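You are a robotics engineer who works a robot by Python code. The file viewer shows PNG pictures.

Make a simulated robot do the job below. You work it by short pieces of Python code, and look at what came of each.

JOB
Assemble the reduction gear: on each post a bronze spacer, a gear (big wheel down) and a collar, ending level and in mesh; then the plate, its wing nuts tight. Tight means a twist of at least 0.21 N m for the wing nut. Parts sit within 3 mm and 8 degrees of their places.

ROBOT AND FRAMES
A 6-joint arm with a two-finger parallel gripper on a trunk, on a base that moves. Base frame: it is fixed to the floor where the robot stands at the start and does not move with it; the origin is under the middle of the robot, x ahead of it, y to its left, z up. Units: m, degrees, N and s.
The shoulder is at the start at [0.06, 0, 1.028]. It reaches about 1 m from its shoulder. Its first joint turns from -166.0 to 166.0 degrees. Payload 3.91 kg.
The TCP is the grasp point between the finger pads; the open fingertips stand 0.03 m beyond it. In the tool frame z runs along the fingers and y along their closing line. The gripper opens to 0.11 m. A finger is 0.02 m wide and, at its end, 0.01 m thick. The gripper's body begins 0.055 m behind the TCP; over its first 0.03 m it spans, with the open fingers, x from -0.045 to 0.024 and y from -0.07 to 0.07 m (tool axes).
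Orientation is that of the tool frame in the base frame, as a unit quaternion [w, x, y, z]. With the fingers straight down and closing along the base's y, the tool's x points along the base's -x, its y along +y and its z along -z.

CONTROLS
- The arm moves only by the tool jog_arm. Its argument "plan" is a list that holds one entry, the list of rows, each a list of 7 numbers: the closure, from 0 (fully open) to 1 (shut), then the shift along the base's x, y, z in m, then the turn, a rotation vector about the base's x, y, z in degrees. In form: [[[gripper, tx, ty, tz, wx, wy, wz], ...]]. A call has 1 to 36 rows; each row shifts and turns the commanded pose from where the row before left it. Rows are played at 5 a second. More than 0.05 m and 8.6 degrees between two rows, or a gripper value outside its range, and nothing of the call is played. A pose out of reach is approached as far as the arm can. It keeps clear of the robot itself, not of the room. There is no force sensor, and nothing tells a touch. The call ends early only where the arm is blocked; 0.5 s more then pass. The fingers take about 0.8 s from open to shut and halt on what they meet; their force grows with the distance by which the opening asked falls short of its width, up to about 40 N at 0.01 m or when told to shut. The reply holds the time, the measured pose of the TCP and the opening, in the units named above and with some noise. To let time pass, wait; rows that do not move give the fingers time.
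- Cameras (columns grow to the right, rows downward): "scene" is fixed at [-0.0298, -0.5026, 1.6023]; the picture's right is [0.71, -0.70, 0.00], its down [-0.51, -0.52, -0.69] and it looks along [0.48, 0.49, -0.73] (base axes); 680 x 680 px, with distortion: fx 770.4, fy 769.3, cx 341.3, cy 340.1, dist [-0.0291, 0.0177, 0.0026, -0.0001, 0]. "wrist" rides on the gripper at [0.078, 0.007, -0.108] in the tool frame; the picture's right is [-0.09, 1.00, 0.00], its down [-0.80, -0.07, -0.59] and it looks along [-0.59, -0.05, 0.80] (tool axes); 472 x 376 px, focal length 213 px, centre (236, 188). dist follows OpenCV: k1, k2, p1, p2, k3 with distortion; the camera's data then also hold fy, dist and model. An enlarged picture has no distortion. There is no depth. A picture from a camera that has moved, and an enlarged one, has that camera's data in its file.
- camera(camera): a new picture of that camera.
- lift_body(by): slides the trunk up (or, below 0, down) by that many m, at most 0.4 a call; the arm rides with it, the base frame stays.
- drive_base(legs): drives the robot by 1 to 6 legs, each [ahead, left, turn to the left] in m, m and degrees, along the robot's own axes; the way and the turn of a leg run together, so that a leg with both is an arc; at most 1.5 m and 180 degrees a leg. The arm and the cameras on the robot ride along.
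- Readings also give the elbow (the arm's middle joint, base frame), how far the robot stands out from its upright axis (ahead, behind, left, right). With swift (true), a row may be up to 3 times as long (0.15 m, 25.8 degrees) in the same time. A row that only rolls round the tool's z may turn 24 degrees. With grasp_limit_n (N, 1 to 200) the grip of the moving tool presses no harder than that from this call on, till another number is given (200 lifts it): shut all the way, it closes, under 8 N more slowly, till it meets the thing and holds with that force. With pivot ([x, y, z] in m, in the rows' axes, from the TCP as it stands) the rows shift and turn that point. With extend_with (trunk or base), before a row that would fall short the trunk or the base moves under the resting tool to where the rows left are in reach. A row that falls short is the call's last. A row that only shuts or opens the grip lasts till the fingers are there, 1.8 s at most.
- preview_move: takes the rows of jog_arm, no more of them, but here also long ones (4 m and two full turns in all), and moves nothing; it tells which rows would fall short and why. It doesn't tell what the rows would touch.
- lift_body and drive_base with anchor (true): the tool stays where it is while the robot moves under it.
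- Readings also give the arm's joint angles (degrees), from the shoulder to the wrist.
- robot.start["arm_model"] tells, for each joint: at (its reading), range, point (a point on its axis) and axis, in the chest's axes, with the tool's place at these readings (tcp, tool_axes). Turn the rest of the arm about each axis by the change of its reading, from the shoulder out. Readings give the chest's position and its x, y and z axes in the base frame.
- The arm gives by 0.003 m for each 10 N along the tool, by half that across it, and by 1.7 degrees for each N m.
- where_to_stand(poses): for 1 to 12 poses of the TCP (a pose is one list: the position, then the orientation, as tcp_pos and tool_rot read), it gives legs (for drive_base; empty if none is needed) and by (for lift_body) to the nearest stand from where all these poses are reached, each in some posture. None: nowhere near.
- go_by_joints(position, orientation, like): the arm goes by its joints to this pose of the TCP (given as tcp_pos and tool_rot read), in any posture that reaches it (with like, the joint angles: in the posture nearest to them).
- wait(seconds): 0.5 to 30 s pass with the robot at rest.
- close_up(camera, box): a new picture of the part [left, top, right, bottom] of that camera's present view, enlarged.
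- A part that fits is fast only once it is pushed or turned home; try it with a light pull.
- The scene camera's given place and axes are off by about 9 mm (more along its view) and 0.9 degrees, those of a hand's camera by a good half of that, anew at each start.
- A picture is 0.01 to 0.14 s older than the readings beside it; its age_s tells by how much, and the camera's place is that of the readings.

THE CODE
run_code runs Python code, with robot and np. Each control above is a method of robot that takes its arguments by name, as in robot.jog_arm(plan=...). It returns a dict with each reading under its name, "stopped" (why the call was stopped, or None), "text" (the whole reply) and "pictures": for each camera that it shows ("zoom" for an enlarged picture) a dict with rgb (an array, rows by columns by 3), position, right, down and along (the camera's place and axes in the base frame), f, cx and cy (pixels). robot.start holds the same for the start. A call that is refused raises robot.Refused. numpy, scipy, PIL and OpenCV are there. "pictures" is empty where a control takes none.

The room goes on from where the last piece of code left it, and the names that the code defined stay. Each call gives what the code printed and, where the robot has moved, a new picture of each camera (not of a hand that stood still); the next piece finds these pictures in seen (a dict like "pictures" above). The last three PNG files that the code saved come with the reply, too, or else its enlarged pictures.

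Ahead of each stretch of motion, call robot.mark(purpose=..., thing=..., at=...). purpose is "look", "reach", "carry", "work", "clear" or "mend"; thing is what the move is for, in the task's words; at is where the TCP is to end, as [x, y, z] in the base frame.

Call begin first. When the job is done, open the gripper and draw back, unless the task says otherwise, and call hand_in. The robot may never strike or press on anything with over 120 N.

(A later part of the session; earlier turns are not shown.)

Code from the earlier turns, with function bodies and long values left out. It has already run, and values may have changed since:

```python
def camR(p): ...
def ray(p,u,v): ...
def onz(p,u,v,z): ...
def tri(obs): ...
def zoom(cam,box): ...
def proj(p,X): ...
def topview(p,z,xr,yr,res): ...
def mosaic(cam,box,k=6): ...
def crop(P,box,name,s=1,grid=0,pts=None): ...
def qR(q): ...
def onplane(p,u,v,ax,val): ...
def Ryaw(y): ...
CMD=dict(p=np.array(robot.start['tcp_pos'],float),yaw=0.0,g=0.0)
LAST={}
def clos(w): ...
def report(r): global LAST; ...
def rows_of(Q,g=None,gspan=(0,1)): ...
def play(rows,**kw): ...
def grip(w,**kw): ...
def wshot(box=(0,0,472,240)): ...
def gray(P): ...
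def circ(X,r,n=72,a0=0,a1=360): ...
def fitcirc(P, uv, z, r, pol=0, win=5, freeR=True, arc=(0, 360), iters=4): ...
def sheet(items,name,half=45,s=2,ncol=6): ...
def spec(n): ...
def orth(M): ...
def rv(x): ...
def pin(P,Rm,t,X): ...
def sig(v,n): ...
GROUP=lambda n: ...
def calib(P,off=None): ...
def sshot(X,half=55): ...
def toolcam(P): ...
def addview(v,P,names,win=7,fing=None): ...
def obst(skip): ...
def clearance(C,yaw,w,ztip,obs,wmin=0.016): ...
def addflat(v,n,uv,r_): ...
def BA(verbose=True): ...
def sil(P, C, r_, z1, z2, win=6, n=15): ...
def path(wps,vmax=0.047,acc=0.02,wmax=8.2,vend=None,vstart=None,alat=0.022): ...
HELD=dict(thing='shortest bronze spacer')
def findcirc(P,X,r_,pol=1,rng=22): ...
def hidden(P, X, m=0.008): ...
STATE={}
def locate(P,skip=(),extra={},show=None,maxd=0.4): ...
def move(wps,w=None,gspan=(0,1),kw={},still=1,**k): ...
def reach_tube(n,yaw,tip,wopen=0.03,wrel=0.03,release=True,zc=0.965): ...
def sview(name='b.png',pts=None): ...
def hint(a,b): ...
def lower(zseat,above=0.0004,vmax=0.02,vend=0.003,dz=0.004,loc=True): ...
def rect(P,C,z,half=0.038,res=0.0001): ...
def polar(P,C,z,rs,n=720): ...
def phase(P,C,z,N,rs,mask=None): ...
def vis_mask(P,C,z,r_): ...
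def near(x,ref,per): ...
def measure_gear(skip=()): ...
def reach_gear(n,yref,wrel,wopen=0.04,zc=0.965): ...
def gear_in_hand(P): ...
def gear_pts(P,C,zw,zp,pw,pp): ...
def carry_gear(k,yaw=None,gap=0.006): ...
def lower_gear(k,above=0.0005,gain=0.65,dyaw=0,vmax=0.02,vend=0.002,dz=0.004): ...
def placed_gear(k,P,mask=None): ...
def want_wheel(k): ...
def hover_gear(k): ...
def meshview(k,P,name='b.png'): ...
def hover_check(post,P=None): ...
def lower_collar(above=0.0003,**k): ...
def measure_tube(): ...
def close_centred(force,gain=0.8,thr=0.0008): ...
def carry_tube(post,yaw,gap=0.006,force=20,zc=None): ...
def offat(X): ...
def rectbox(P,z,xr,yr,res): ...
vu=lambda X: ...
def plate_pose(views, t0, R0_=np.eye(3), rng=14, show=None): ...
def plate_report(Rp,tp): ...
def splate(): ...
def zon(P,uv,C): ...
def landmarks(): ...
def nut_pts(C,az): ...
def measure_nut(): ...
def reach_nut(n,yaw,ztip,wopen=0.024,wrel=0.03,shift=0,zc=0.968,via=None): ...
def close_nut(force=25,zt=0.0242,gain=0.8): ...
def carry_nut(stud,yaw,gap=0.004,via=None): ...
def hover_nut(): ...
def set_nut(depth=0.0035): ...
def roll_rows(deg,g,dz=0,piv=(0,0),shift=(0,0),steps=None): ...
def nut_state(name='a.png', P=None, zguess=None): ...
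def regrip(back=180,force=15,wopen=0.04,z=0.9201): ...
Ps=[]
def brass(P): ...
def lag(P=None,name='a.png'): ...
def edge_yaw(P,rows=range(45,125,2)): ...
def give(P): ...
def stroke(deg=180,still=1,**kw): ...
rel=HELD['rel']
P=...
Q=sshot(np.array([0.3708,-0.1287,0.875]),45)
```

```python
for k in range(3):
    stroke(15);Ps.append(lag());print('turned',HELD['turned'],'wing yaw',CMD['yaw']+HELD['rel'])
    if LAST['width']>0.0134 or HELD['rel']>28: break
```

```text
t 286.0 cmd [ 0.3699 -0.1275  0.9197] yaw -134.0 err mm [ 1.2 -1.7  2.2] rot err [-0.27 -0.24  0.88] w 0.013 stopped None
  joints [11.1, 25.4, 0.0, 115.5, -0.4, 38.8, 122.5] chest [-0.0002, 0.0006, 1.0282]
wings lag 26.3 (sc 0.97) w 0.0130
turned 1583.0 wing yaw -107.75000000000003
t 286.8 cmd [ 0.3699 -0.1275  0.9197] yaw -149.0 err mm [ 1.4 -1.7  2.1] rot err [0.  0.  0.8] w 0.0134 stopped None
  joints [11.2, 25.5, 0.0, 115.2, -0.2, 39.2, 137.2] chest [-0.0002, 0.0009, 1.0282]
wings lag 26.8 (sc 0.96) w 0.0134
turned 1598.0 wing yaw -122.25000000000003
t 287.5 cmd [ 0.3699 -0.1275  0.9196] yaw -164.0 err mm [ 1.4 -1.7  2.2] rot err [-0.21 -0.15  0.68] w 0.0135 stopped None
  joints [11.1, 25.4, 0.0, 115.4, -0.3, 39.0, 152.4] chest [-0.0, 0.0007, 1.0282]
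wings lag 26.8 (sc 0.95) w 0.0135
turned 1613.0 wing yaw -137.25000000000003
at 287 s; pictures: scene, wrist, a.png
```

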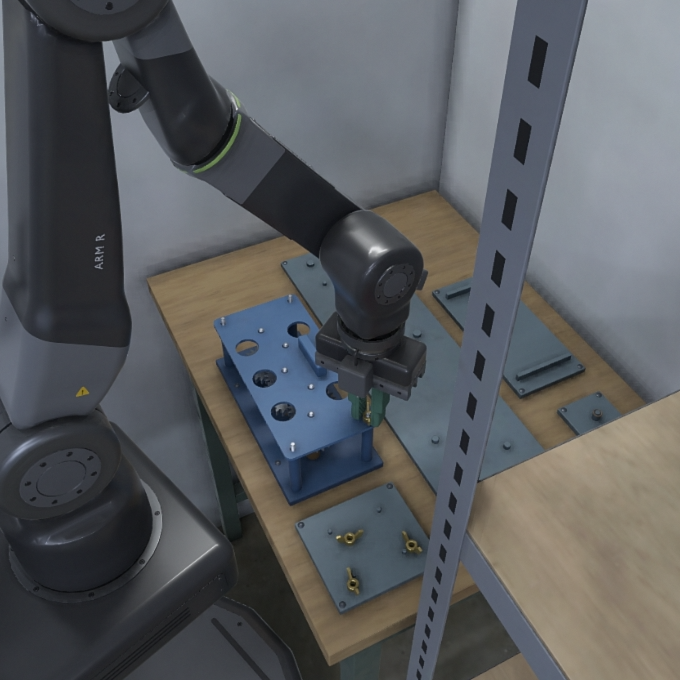

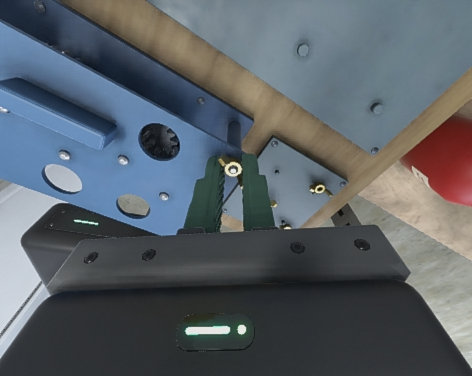

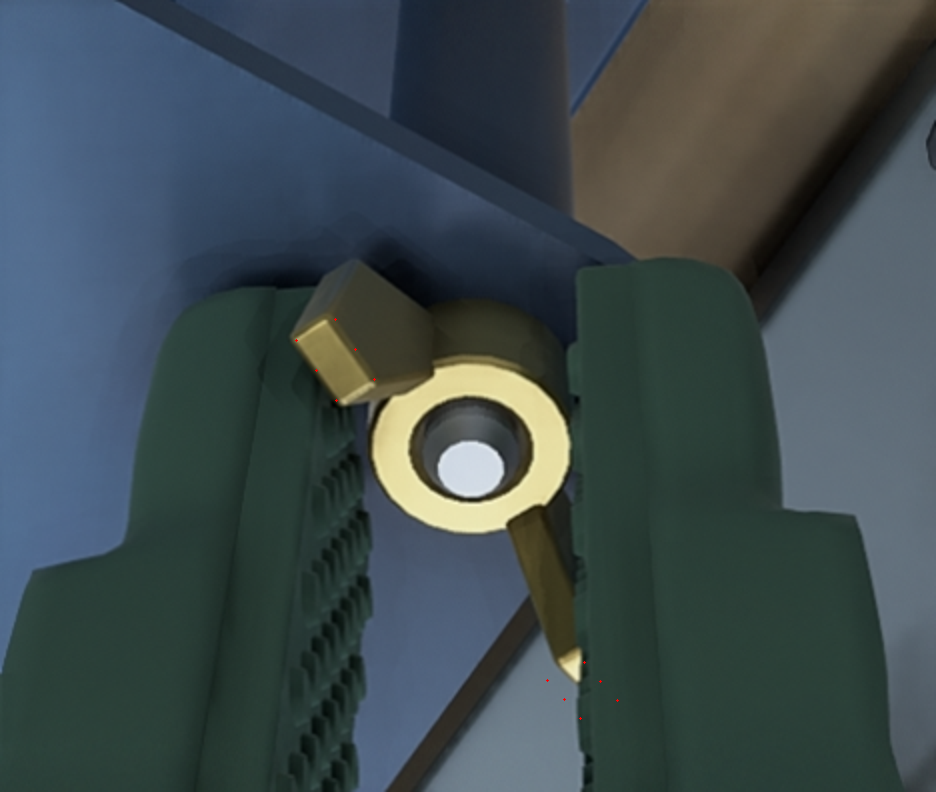

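```python
HELD['gap']=-0.0005;nut_state(None,Ps[-1])
P=locate(calib(wshot((0,0,472,245))),skip=['C']);give(P)
robot.mark(purpose='clear',thing='wing nut',at=[0.3708,-0.1287,0.96])
grip(0.034)
P=locate(calib(wshot((0,0,472,245))),skip=['C']);give(P)
HELD['gap']=-0.0005;nut_state('b.png')
```

```text
nut gap over plate -0.28 mm; wings lag the hand by 30.0 deg (sc 2.0); stud in tool [0.99 0.29] fits 0.00/1.00 0.01/1.00 w 0.0135
located with {'t4': [-4.3, 1.2], 'n1': [0.5, -1.1], 'n4': [1.9, 1.1], 'o3': [0.0, 0.3], 'o5': [-0.5, -0.2], 'o4': [0.2, 0.4], 'w2': [-0.0, -2.7]}
  true-cmd mm [ 0.6  -1.23  2.43] sd [0.16 0.18 0.17] rot [-0.09 -0.09  1.79]
reading-cmd [-0.26 -0.08  0.79] true-cmd [-0.09 -0.09  1.79]
t 288.9 cmd [ 0.3699 -0.1275  0.9196] yaw -164.0 err mm [ 1.2 -0.3  3. ] rot err [-0.23 -0.03  0.1 ] w 0.0347 stopped None
  joints [11.1, 25.5, 0.0, 115.4, -0.3, 39.0, 152.9] chest [-0.0002, 0.0011, 1.0282]
located with {'n2': [-0.3, -0.2], 'n4': [1.3, 2.4], 'o3': [0.2, -0.1], 'o5': [-0.1, 0.0], 'o4': [0.1, 0.4], 'w2': [-0.7, -1.4]}
  true-cmd mm [ 0.35 -0.46  2.52] sd [0.17 0.15 0.19] rot [-0.08 -0.15  0.23]
reading-cmd [-0.1  -0.13  0.18] true-cmd [-0.08 -0.15  0.23]
nut gap over plate -0.30 mm; wings lag the hand by 29.8 deg (sc 3.5); stud in tool [1.13 1.11] fits 0.01/1.00 0.01/1.00 w 0.0347
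at 289 s; pictures: scene, wrist, b.png
```

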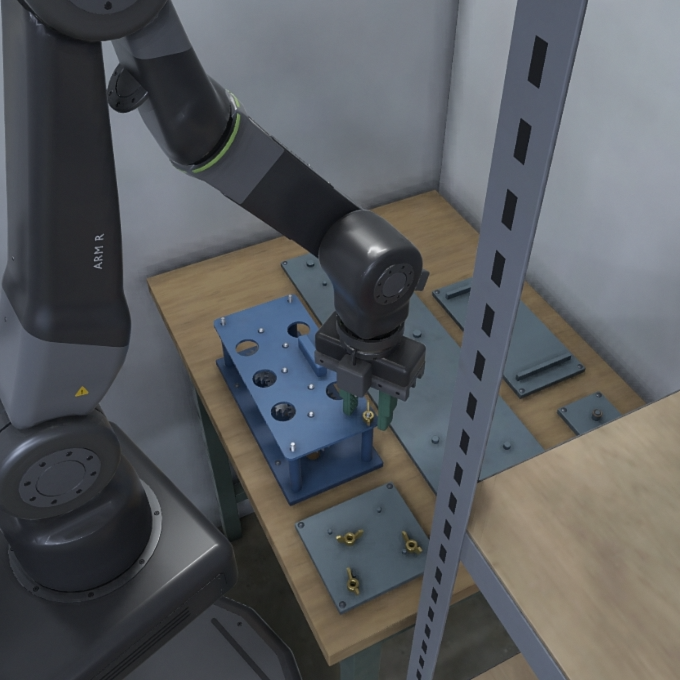

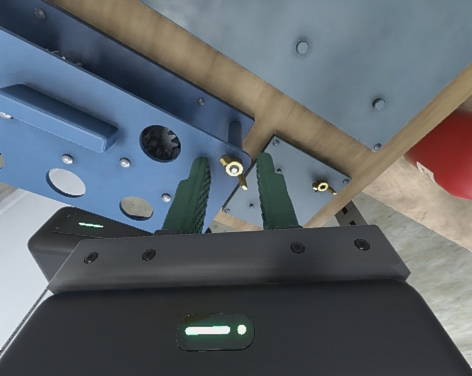

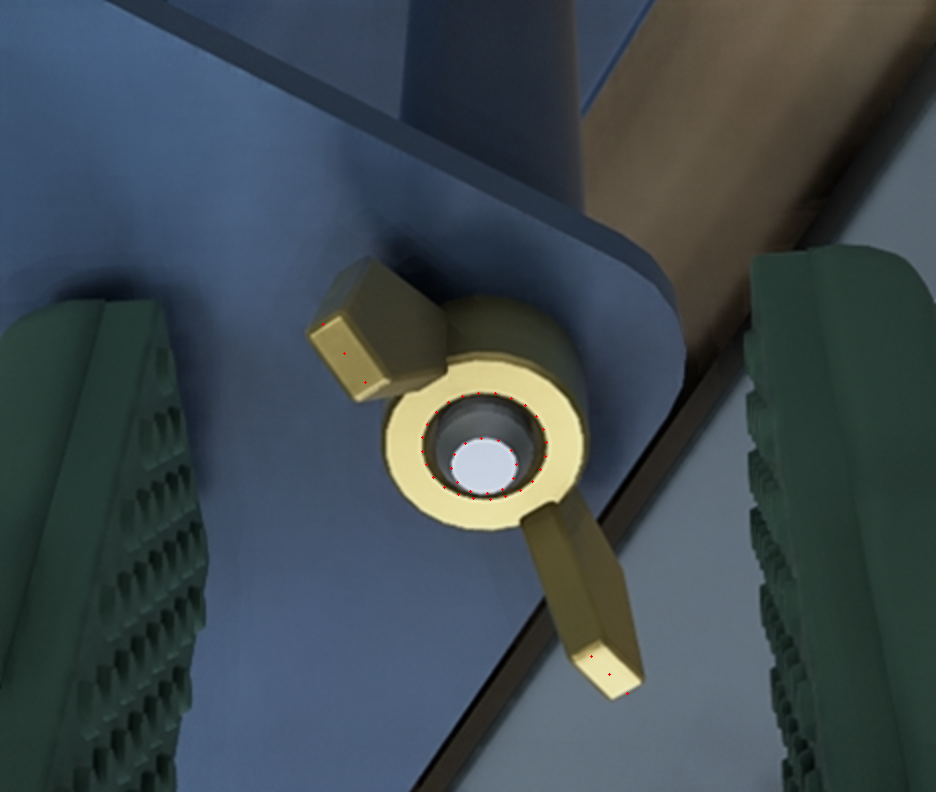

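```python
STATE['nuts']=['C']
P=reach_nut('w4',-27.7,0.8103,wrel=None)
```

```text
t 295.0 cmd [ 0.2748 -0.1942  0.8397] yaw -27.7 err mm [ 1.5 -1.9  3.2] rot err [ 0.22 -0.05  0.04] w 0.0253 stopped None
  joints [29.3, 36.4, 0.0, 124.8, 0.5, 18.8, -2.1] chest [-0.0003, 0.0007, 1.0282]
located with {'n2': [0.2, -0.4]}
  true-cmd mm [ 1.03 -0.7   3.12] sd [0.3  0.2  0.69] rot [ 0.13 -0.08  0.14]
seen [ 0.2756 -0.1957  0.8162] map [ 0.2757 -0.1954  0.8162] r 3.36 res 0.14 sc 0.58 in tool mm [-0.12 -0.82 26.62]
at 295 s; pictures: scene, wrist, a.png
```

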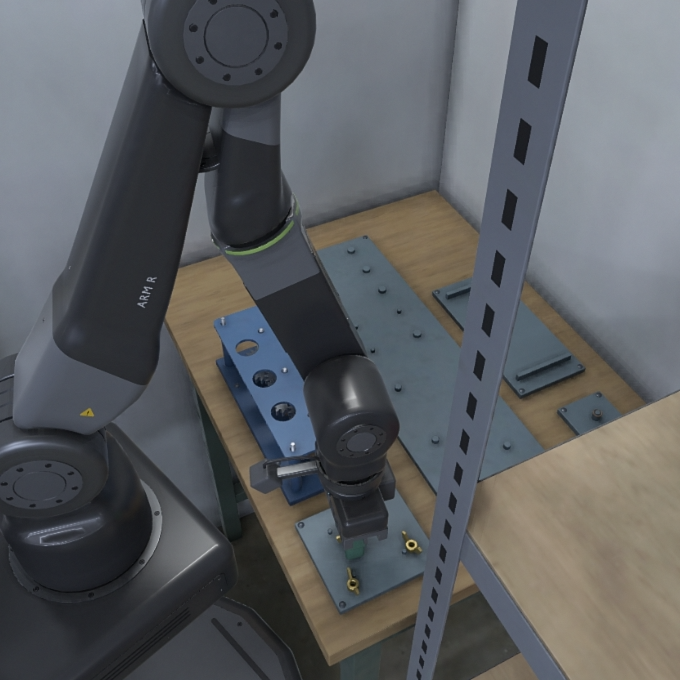

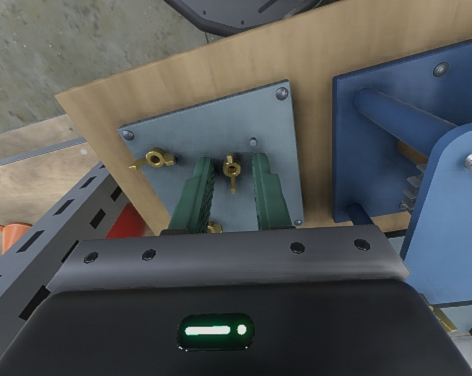

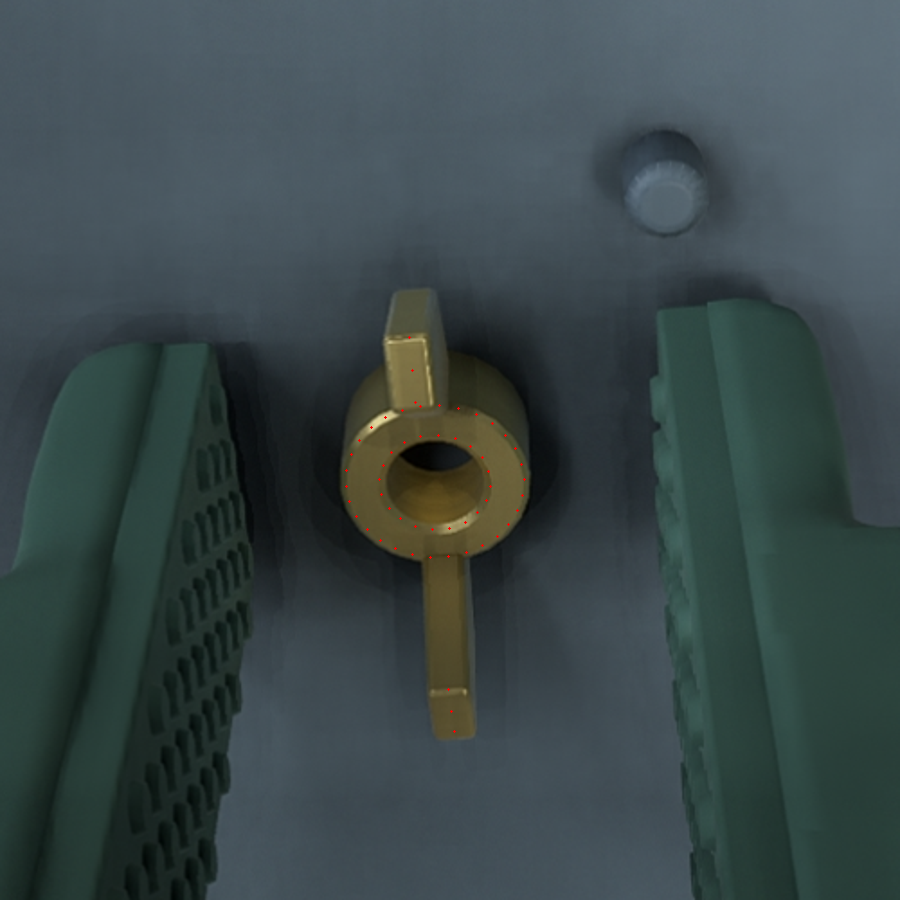

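```python
P=close_nut(gain=1.0)
```

```text
t 296.0 cmd [ 0.2746 -0.195   0.8382] yaw -27.7 err mm [ 0.6 -1.6  1. ] rot err [0.25 0.06 0.04] w 0.0114 stopped None
  joints [29.6, 36.8, 0.0, 124.6, 0.7, 18.7, -2.6] chest [-0.0003, 0.0007, 1.0282]
located with {'n2': [0.9, 1.6], 'n3': [-0.6, -0.9]}
  true-cmd mm [ 1.25 -1.43  1.63] sd [0.18 0.22 0.42] rot [ 0.2  -0.02  0.17]
  weak fit, using map
seen [ 0.2757 -0.1954  0.8162] map [ 0.2757 -0.1954  0.8162] r 6.00 res 0.42 sc 0.41 in tool mm [ 0.51  0.78 23.63]
at 296 s; pictures: scene, wrist, a.png
```

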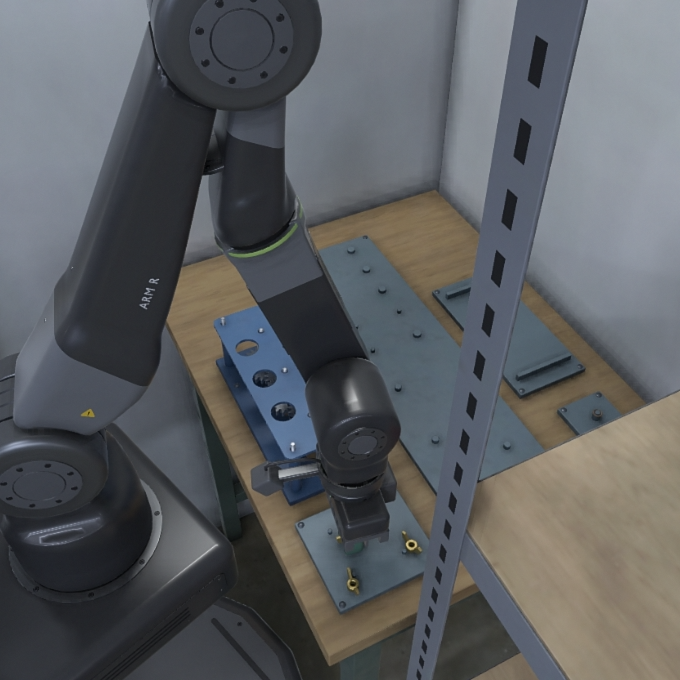

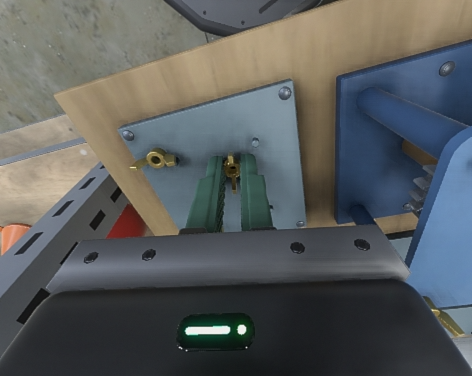

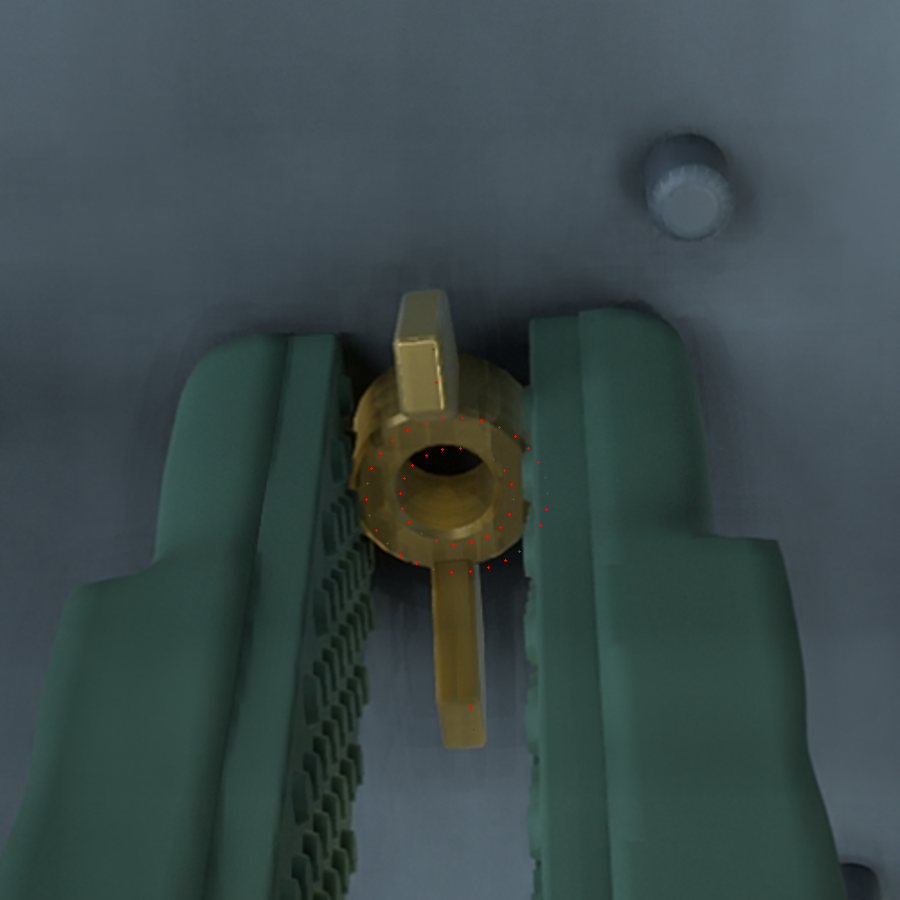

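```python
HELD['tool']=np.array([0.0009,0,0.0239])
P=carry_nut('A',52)
```

```text
t 300.6 cmd [0.3471 0.1153 0.9324] yaw 52.0 err mm [0.3 0.2 0.5] rot err [-0.2   0.16 -0.2 ] w 0.0114 stopped None
  joints [-34.0, 21.4, 0.0, 118.6, -0.1, 40.2, -17.8] chest [0.001, 0.001, 1.0273]
located with {'B': [1.1, 0.4], 'o1': [-0.8, -0.5], 'o2': [-0.2, 0.2]}
  true-cmd mm [ 0.55 -0.66  1.58] sd [0.22 0.13 0.39] rot [-0.27  0.07 -0.04]
in hand now [ 0.69 -0.04 23.9 ] was [ 0.9  0.  23.9] res 0.28 sc 0.42
stud tip - nut bottom mm [ 0.39 -0.39 -4.99] e [-0.35  0.54  0.98]
at 301 s; pictures: scene, wrist, a.png, b.png
```

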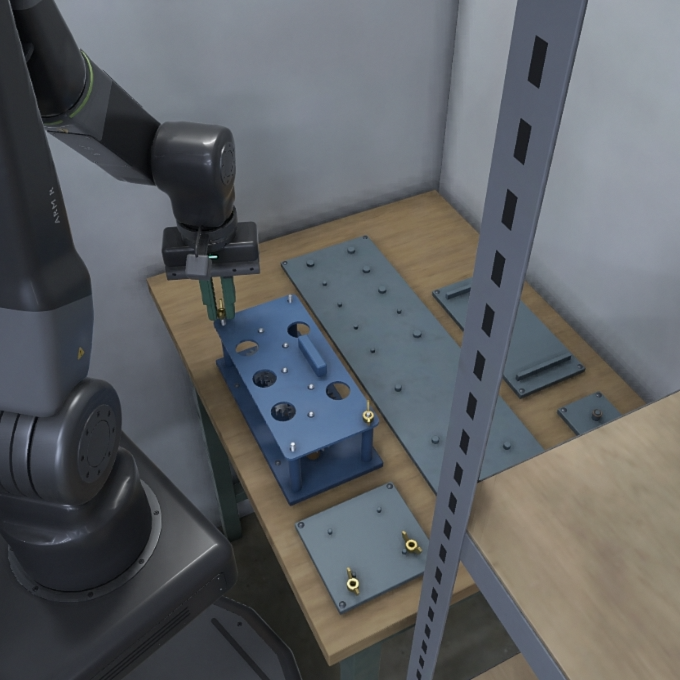

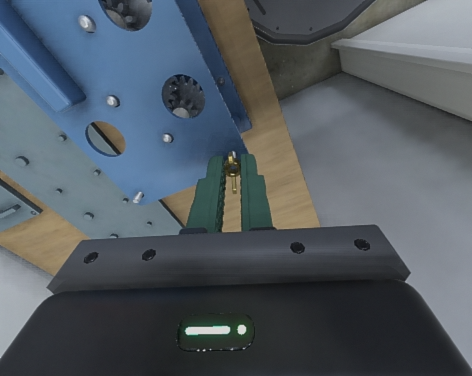

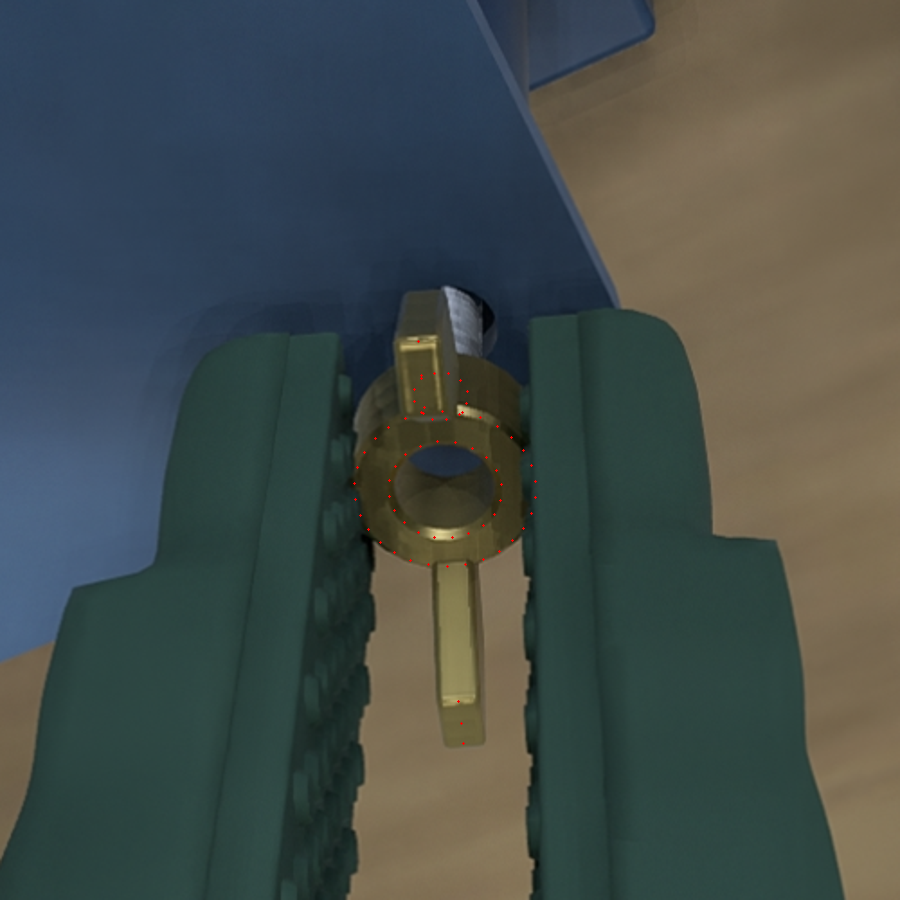

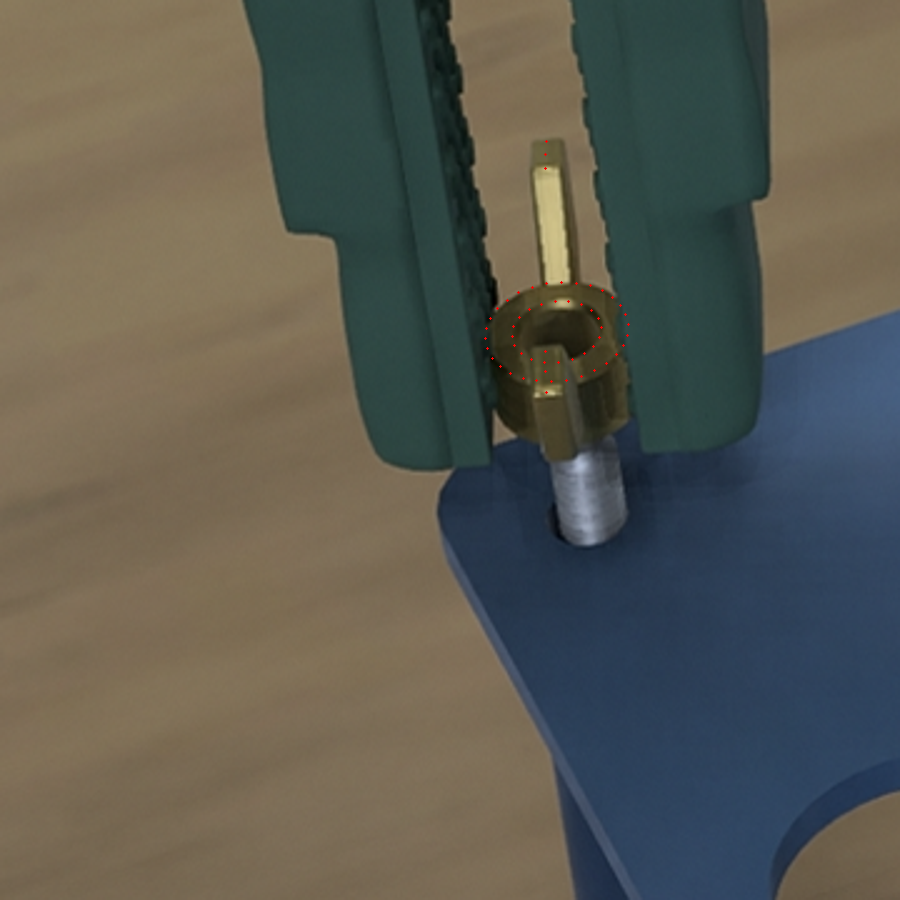

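```python
HELD['tool'][0]=0.0007;HELD['bot'][0]=0.0007
P=set_nut(depth=0.0078)
```

```text
t 302.3 cmd [0.3474 0.1151 0.9197] yaw 52.0 err mm [ 0.9 -0.9  3.4] rot err [-0.05 -0.15 -0.05] w 0.0114 stopped None
  joints [-33.9, 22.9, 0.0, 119.3, -0.3, 37.8, -17.7] chest [0.0012, 0.0007, 1.0273]
located with {'B': [1.6, 0.4], 'o1': [-0.7, -0.4], 'o2': [-0.1, -0.0]}
  true-cmd mm [ 0.36 -1.26  3.87] sd [0.22 0.12 0.35] rot [-0.3  -0.05 -0.06]
in hand now [ 0.91 -0.03 23.9 ] was [ 0.7  0.  23.9] res 0.26 sc 0.52
stud tip - nut bottom mm [0.14 0.24 5.52] e [-0.54 -0.06  3.27]
at 302 s; pictures: scene, wrist, a.png, b.png
```

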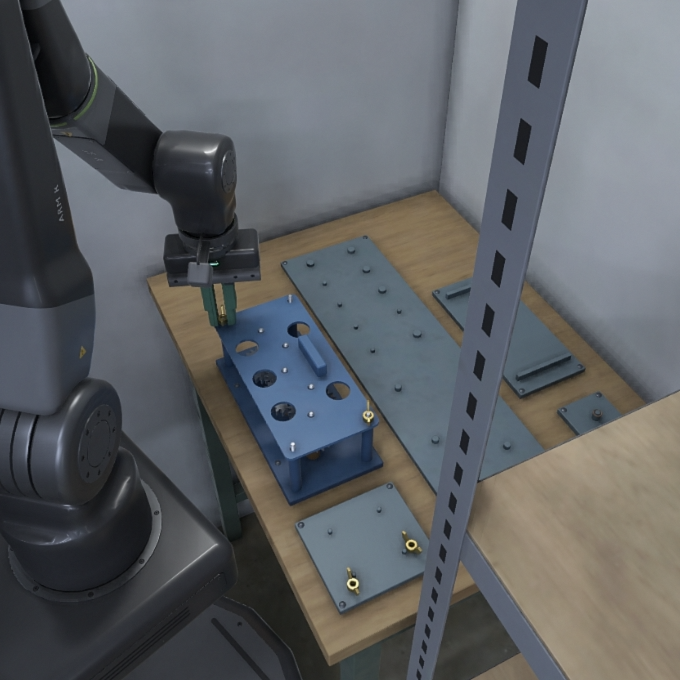

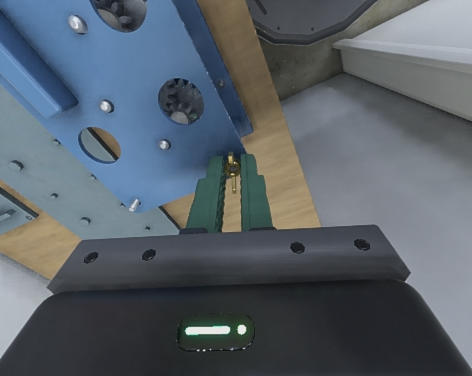

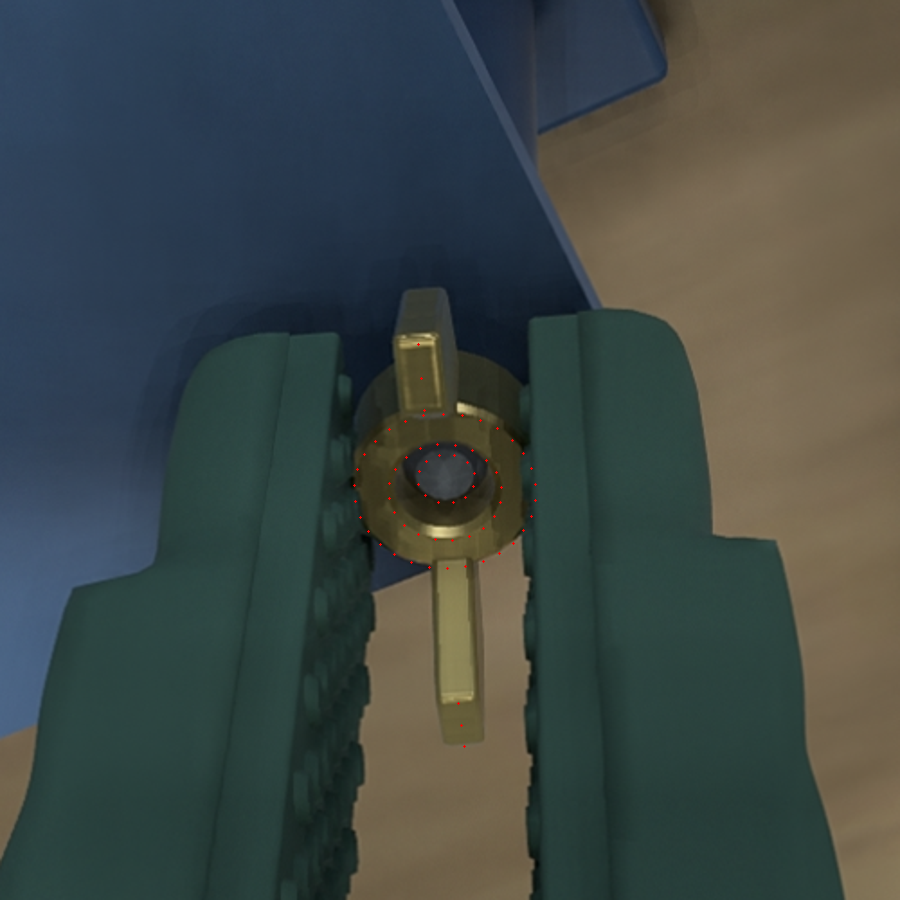

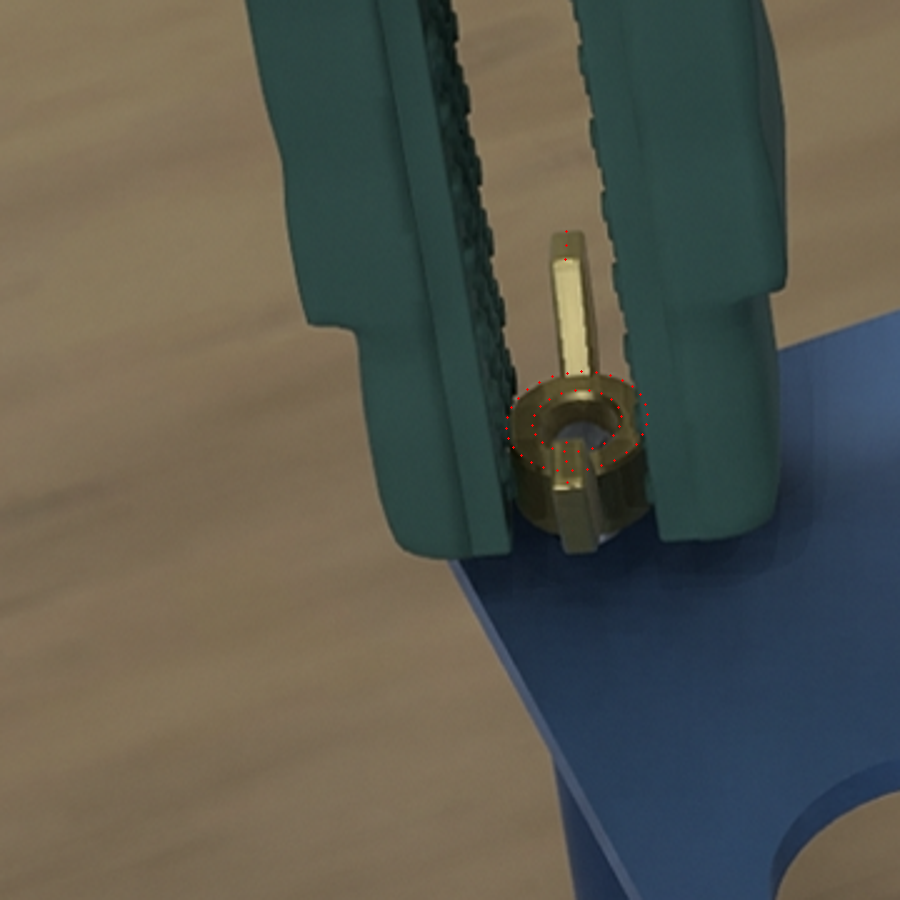

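```python
robot.mark(purpose='work',thing='wing nut',at=[0.3475,0.1134,0.9202])
play(roll_rows(-180,1.0,dz=-0.0005,piv=(HELD['tool'][0],0))+[[1.0,0,0,0,0,0,0]]);HELD['turned']=180
HELD['gap']=0.0033;P=nut_state('a.png')
```

```text
t 304.5 cmd [0.3465 0.114  0.9192] yaw -128.0 err mm [ 0.9 -1.5  4.1] rot err [-0.26 -0.25 -0.05] w 0.0114 stopped None
  joints [-33.9, 22.9, 0.0, 119.6, -0.5, 37.5, 162.2] chest [0.001, 0.0007, 1.0273]
nut gap over plate 3.32 mm; wings lag the hand by 0.8 deg (sc 3.9); stud in tool [2.74 0.21] fits 0.02/1.00 0.24/0.94 w 0.0114
at 304 s; pictures: scene, wrist, a.png
```

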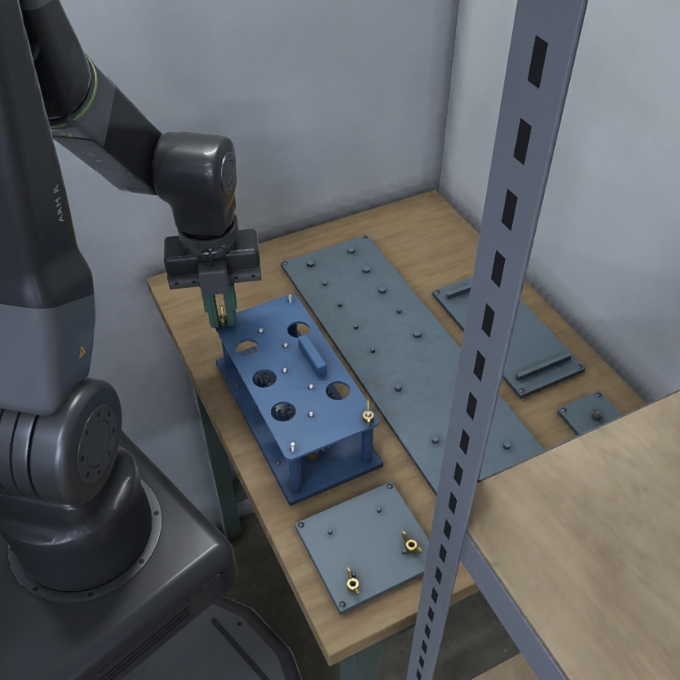

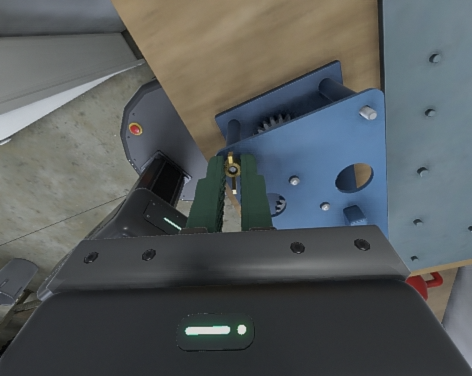

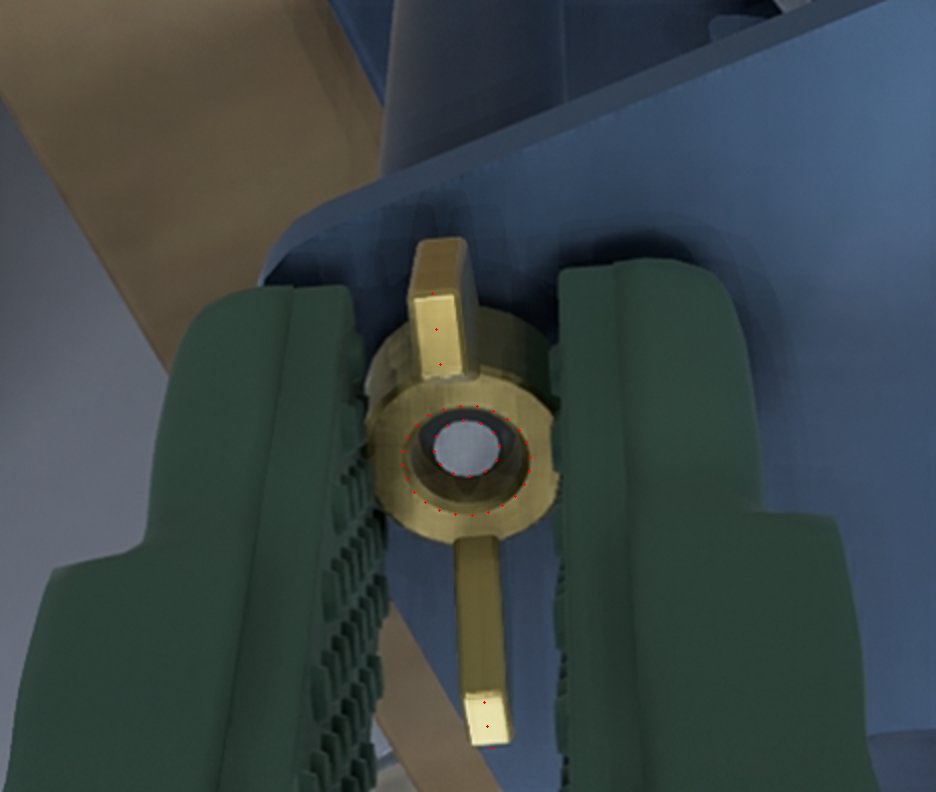

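```python
def rundown(upto):
    while HELD['turned']<upto:
        g0=HELD['gap'];regrip();stroke();HELD['gap']=g0-0.0005
        nut_state('a.png');print('turned',HELD['turned'])
        if abs(HELD['gap']-(g0-0.0005))>0.0003 or abs(HELD['rel'])>8: print('CHECK');break
rundown(1260)
```

```text
t 309.8 cmd [0.3466 0.1146 0.9201] yaw 52.0 err mm [ 1.  -1.2  1.1] rot err [ 0.15 -0.31  0.21] w 0.0117 stopped None
  joints [-33.9, 22.9, 0.0, 119.7, -0.3, 37.1, -18.1] chest [0.0013, 0.0008, 1.0273]
t 312.1 cmd [0.3466 0.1146 0.9196] yaw -128.0 err mm [ 1.  -1.1  1.1] rot err [-0.   -0.26 -0.41] w 0.0116 stopped None
  joints [-33.9, 23.0, 0.0, 119.8, -0.4, 37.0, 162.7] chest [0.0013, 0.0008, 1.0273]
nut gap over plate 2.85 mm; wings lag the hand by 1.2 deg (sc 3.9); stud in tool [0.84 0.09] fits 0.01/1.00 0.24/1.00 w 0.0116
turned 360
t 317.6 cmd [0.3466 0.1146 0.9201] yaw 52.0 err mm [ 1.  -1.3  0.8] rot err [-0.31  0.11  0.1 ] w 0.0116 stopped None
  joints [-33.9, 23.1, 0.0, 119.5, -0.3, 37.5, -18.0] chest [0.0013, 0.0007, 1.0273]
t 319.8 cmd [0.3466 0.1146 0.9196] yaw -128.0 err mm [1.  0.  0.6] rot err [-0.16 -0.2  -0.3 ] w 0.0116 stopped None
  joints [-33.9, 23.2, 0.0, 119.7, -0.4, 37.1, 162.5] chest [0.0013, 0.0009, 1.0273]
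nut gap over plate 2.36 mm; wings lag the hand by 1.2 deg (sc 3.9); stud in tool [0.43 0.06] fits 0.00/1.00 0.24/1.00 w 0.0116
turned 540
t 325.3 cmd [0.3466 0.1146 0.9201] yaw 52.0 err mm [ 1.1 -0.1  0. ] rot err [-0.26  0.    0.05] w 0.0116 stopped None
  joints [-33.9, 23.2, 0.0, 119.5, -0.2, 37.3, -17.9] chest [0.0014, 0.0008, 1.0272]
t 327.5 cmd [0.3466 0.1146 0.9196] yaw -128.0 err mm [ 0.8 -0.3  0.1] rot err [-0.21 -0.1   0.05] w 0.0116 stopped None
  joints [-34.0, 23.2, 0.0, 119.7, -0.5, 37.0, 162.3] chest [0.0013, 0.0007, 1.0273]
nut gap over plate 1.85 mm; wings lag the hand by 1.8 deg (sc 3.9); stud in tool [0.48 0.02] fits 0.00/1.00 0.24/1.00 w 0.0116
turned 720
t 333.2 cmd [0.3466 0.1146 0.9201] yaw 52.0 err mm [ 0.1 -1.9  0.5] rot err [-0.16 -0.2  -0.05] w 0.0117 stopped None
  joints [-33.9, 23.0, 0.0, 119.7, -0.3, 37.2, -18.0] chest [0.0013, 0.0008, 1.0273]
t 335.4 cmd [0.3466 0.1146 0.9196] yaw -128.0 err mm [ 1.8 -1.   1.5] rot err [-0.26 -0.25 -0.41] w 0.0116 stopped None
  joints [-34.0, 23.1, 0.0, 119.6, -0.5, 37.2, 162.7] chest [0.0014, 0.0008, 1.0273]
nut gap over plate 1.32 mm; wings lag the hand by 2.0 deg (sc 3.9); stud in tool [0.39 0.09] fits 0.00/1.00 0.01/1.00 w 0.0116
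turned 900
t 340.7 cmd [0.3466 0.1146 0.9201] yaw 52.0 err mm [ 1.5 -1.5  1. ] rot err [-0.1  -0.05  0.05] w 0.0116 stopped None
  joints [-33.9, 23.2, 0.0, 119.6, -0.3, 37.3, -18.0] chest [0.0011, 0.0005, 1.0273]
t 342.9 cmd [0.3466 0.1146 0.9196] yaw -128.0 err mm [ 1.6 -1.4  1. ] rot err [-0.26  0.    0.21] w 0.0116 stopped None
  joints [-33.8, 23.2, 0.0, 119.6, -0.2, 37.3, 161.7] chest [0.0013, 0.0008, 1.0273]
nut gap over plate 0.80 mm; wings lag the hand by 2.2 deg (sc 3.9); stud in tool [0.47 0.04] fits 0.01/1.00 0.01/1.00 w 0.0116
turned 1080
t 348.3 cmd [0.3466 0.1146 0.9201] yaw 52.0 err mm [-0.2 -1.3  0.9] rot err [-0.1  -0.05 -0.15] w 0.0117 stopped None
  joints [-34.0, 23.1, 0.0, 119.8, -0.5, 37.0, -17.6] chest [0.0011, 0.0006, 1.0273]
t 350.5 cmd [0.3466 0.1146 0.9196] yaw -128.0 err mm [1.5 0.1 1.7] rot err [-0.26  0.   -0.15] w 0.0116 stopped None
  joints [-33.9, 23.3, 0.0, 119.5, -0.3, 37.3, 162.2] chest [0.0013, 0.0008, 1.0273]
nut gap over plate 0.28 mm; wings lag the hand by 2.5 deg (sc 3.9); stud in tool [-0.04  0.04] fits 0.02/1.00 0.00/1.00 w 0.0116
turned 1260
at 350 s; pictures: scene, wrist, a.png
```

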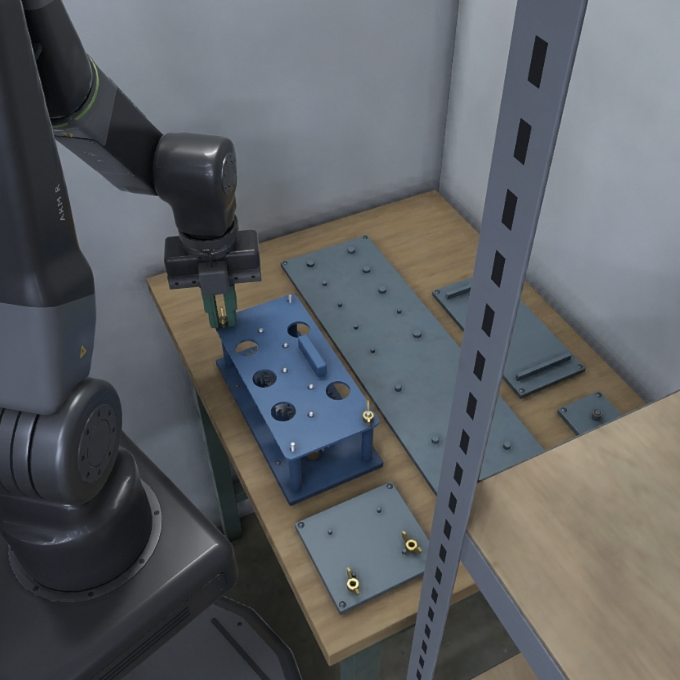

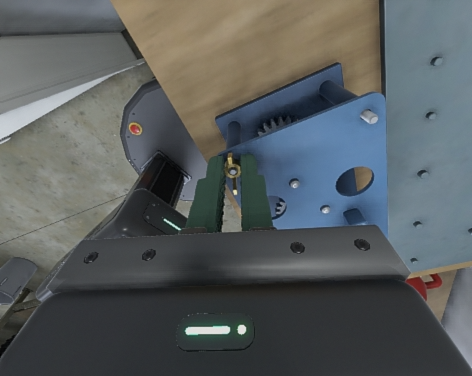

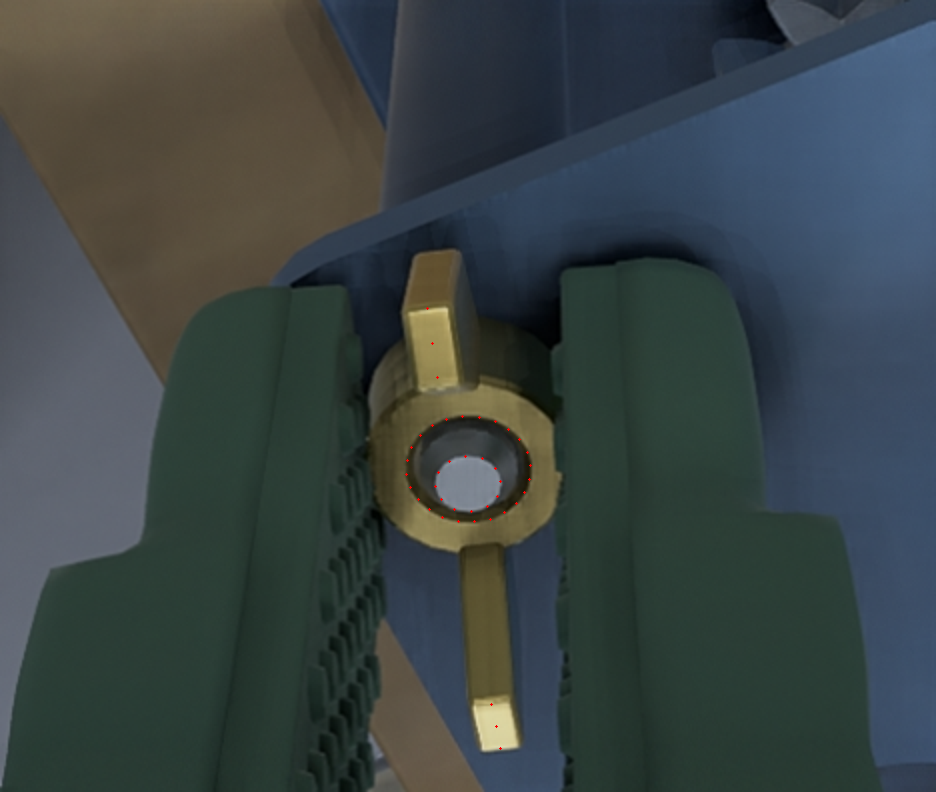

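```python
regrip();stroke();HELD['gap']=-0.0001;nut_state('b.png');print('turned',HELD['turned'])
if 3<HELD['rel']<26:
    regrip(back=180,force=12);P=lag()
    stroke(150);P=lag();print('turned',HELD['turned'])
```

```text
t 356.0 cmd [0.3466 0.1146 0.9201] yaw 52.0 err mm [ 0.5 -0.4  0.2] rot err [-0.31  0.11 -0.15] w 0.0116 stopped None
  joints [-33.9, 23.3, 0.0, 119.5, -0.3, 37.4, -17.7] chest [0.0011, 0.0006, 1.0273]
t 358.2 cmd [0.3466 0.1146 0.9196] yaw -128.0 err mm [2.4 0.  0.8] rot err [-0.31 -0.15  0.31] w 0.0121 stopped None
  joints [-34.0, 23.3, 0.0, 119.5, -0.4, 37.1, 161.8] chest [0.0013, 0.0009, 1.0273]
nut gap over plate -0.14 mm; wings lag the hand by 10.0 deg (sc 3.9); stud in tool [-0.68  0.07] fits 0.01/1.00 0.01/1.00 w 0.0121
turned 1440
t 363.3 cmd [0.3466 0.1146 0.9201] yaw 52.0 err mm [1.3 0.1 1.3] rot err [-0.16 -0.2  -0.05] w 0.0124 stopped None
  joints [-34.0, 23.1, 0.0, 119.6, -0.4, 37.2, -17.6] chest [0.0014, 0.0007, 1.0272]
wings lag 12.5 (sc 1.68) w 0.0124
t 365.3 cmd [0.3466 0.1146 0.9197] yaw -98.0 err mm [ 1.  -1.1  1.1] rot err [-0.41 -0.05  0.78] w 0.0137 stopped None
  joints [-34.1, 23.3, 0.0, 119.6, -0.7, 37.2, 131.9] chest [-0.0001, 0.0004, 1.0277]
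wings lag 28.8 (sc 0.92) w 0.0137
turned 1590
at 365 s; pictures: scene, wrist, b.png, a.png
```

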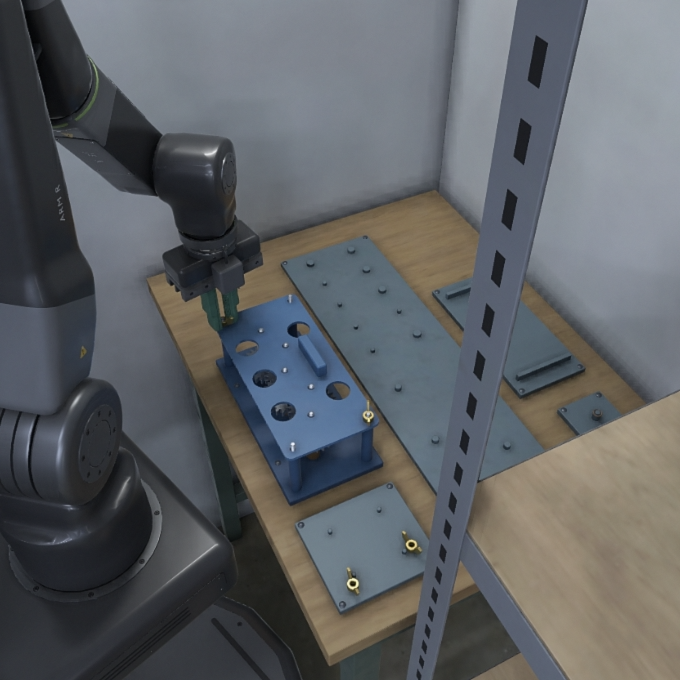

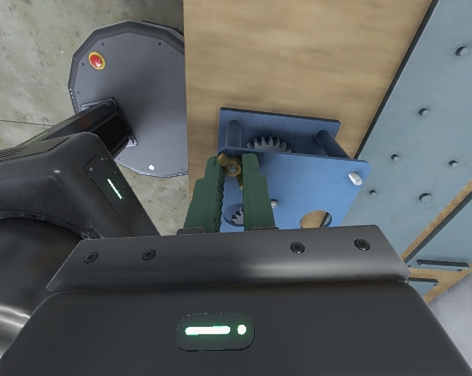

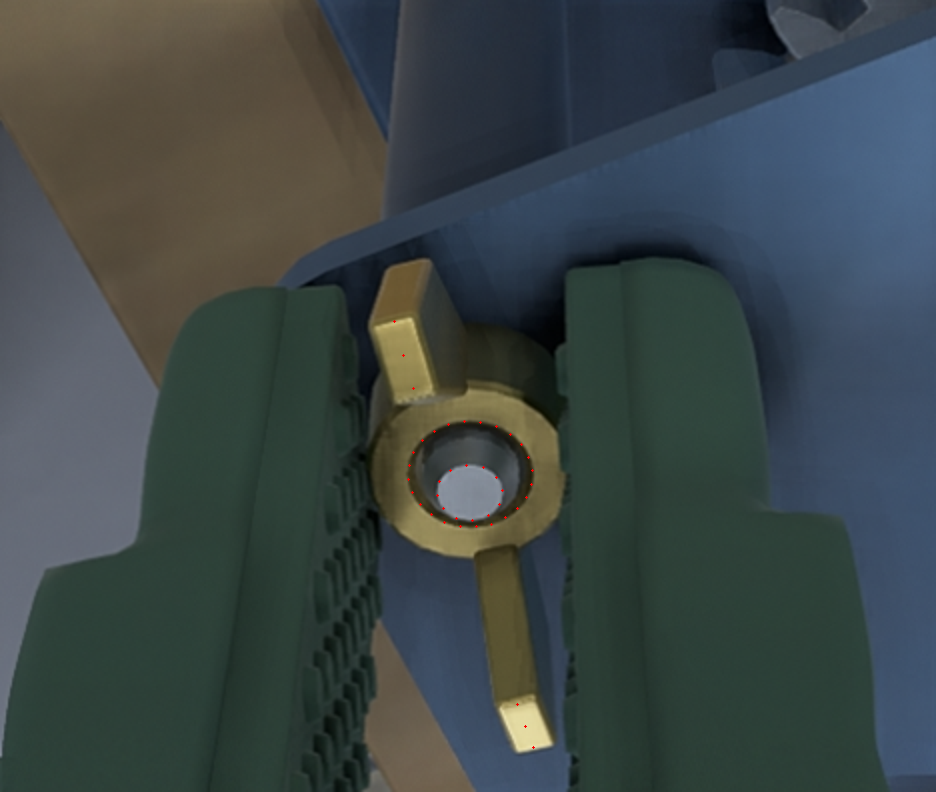

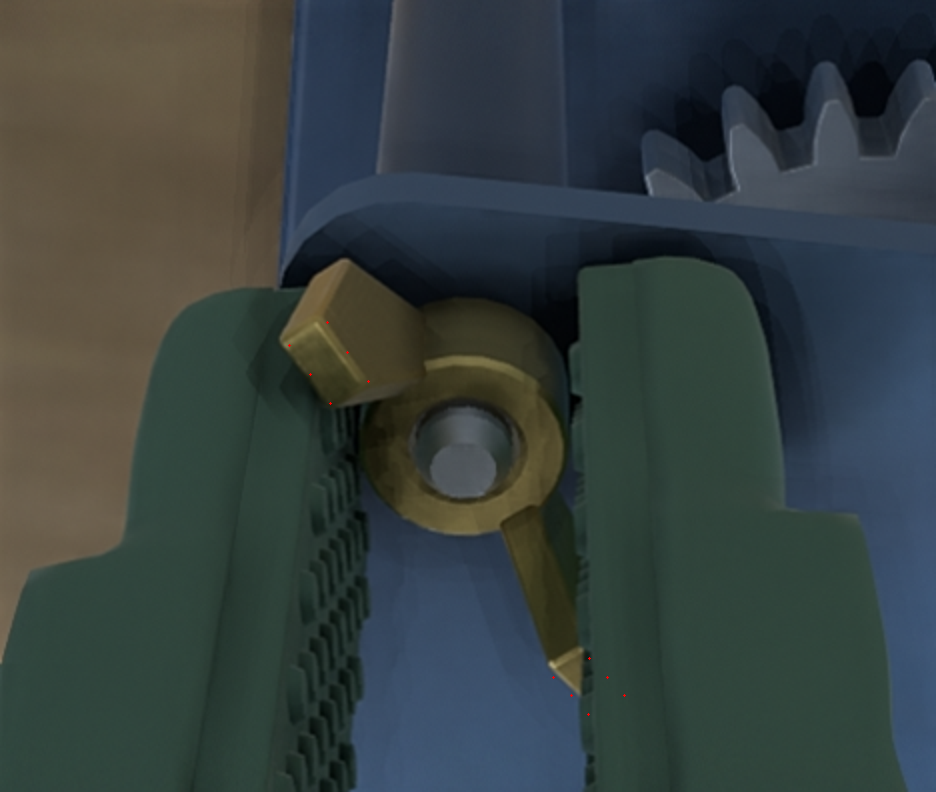

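```python
stroke(25);P=lag();print('turned',HELD['turned']);HELD['gap']=-0.0003;nut_state(None,P)
```

```text
t 366.7 cmd [0.3466 0.1146 0.9196] yaw -123.0 err mm [ 0.9 -1.1  1.2] rot err [-0.26 -0.01  0.64] w 0.0143 stopped None
  joints [-33.9, 23.3, 0.0, 119.5, -0.3, 37.4, 156.5] chest [-0.0003, 0.0007, 1.0277]
wings lag 29.8 (sc 1.00) w 0.0143
turned 1615
nut gap over plate -0.30 mm; wings lag the hand by 30.0 deg (sc 2.8); stud in tool [ 0.77 -0.1 ] fits 0.01/1.00 0.01/1.00 w 0.0143
at 367 s; pictures: scene, wrist, a.png
```

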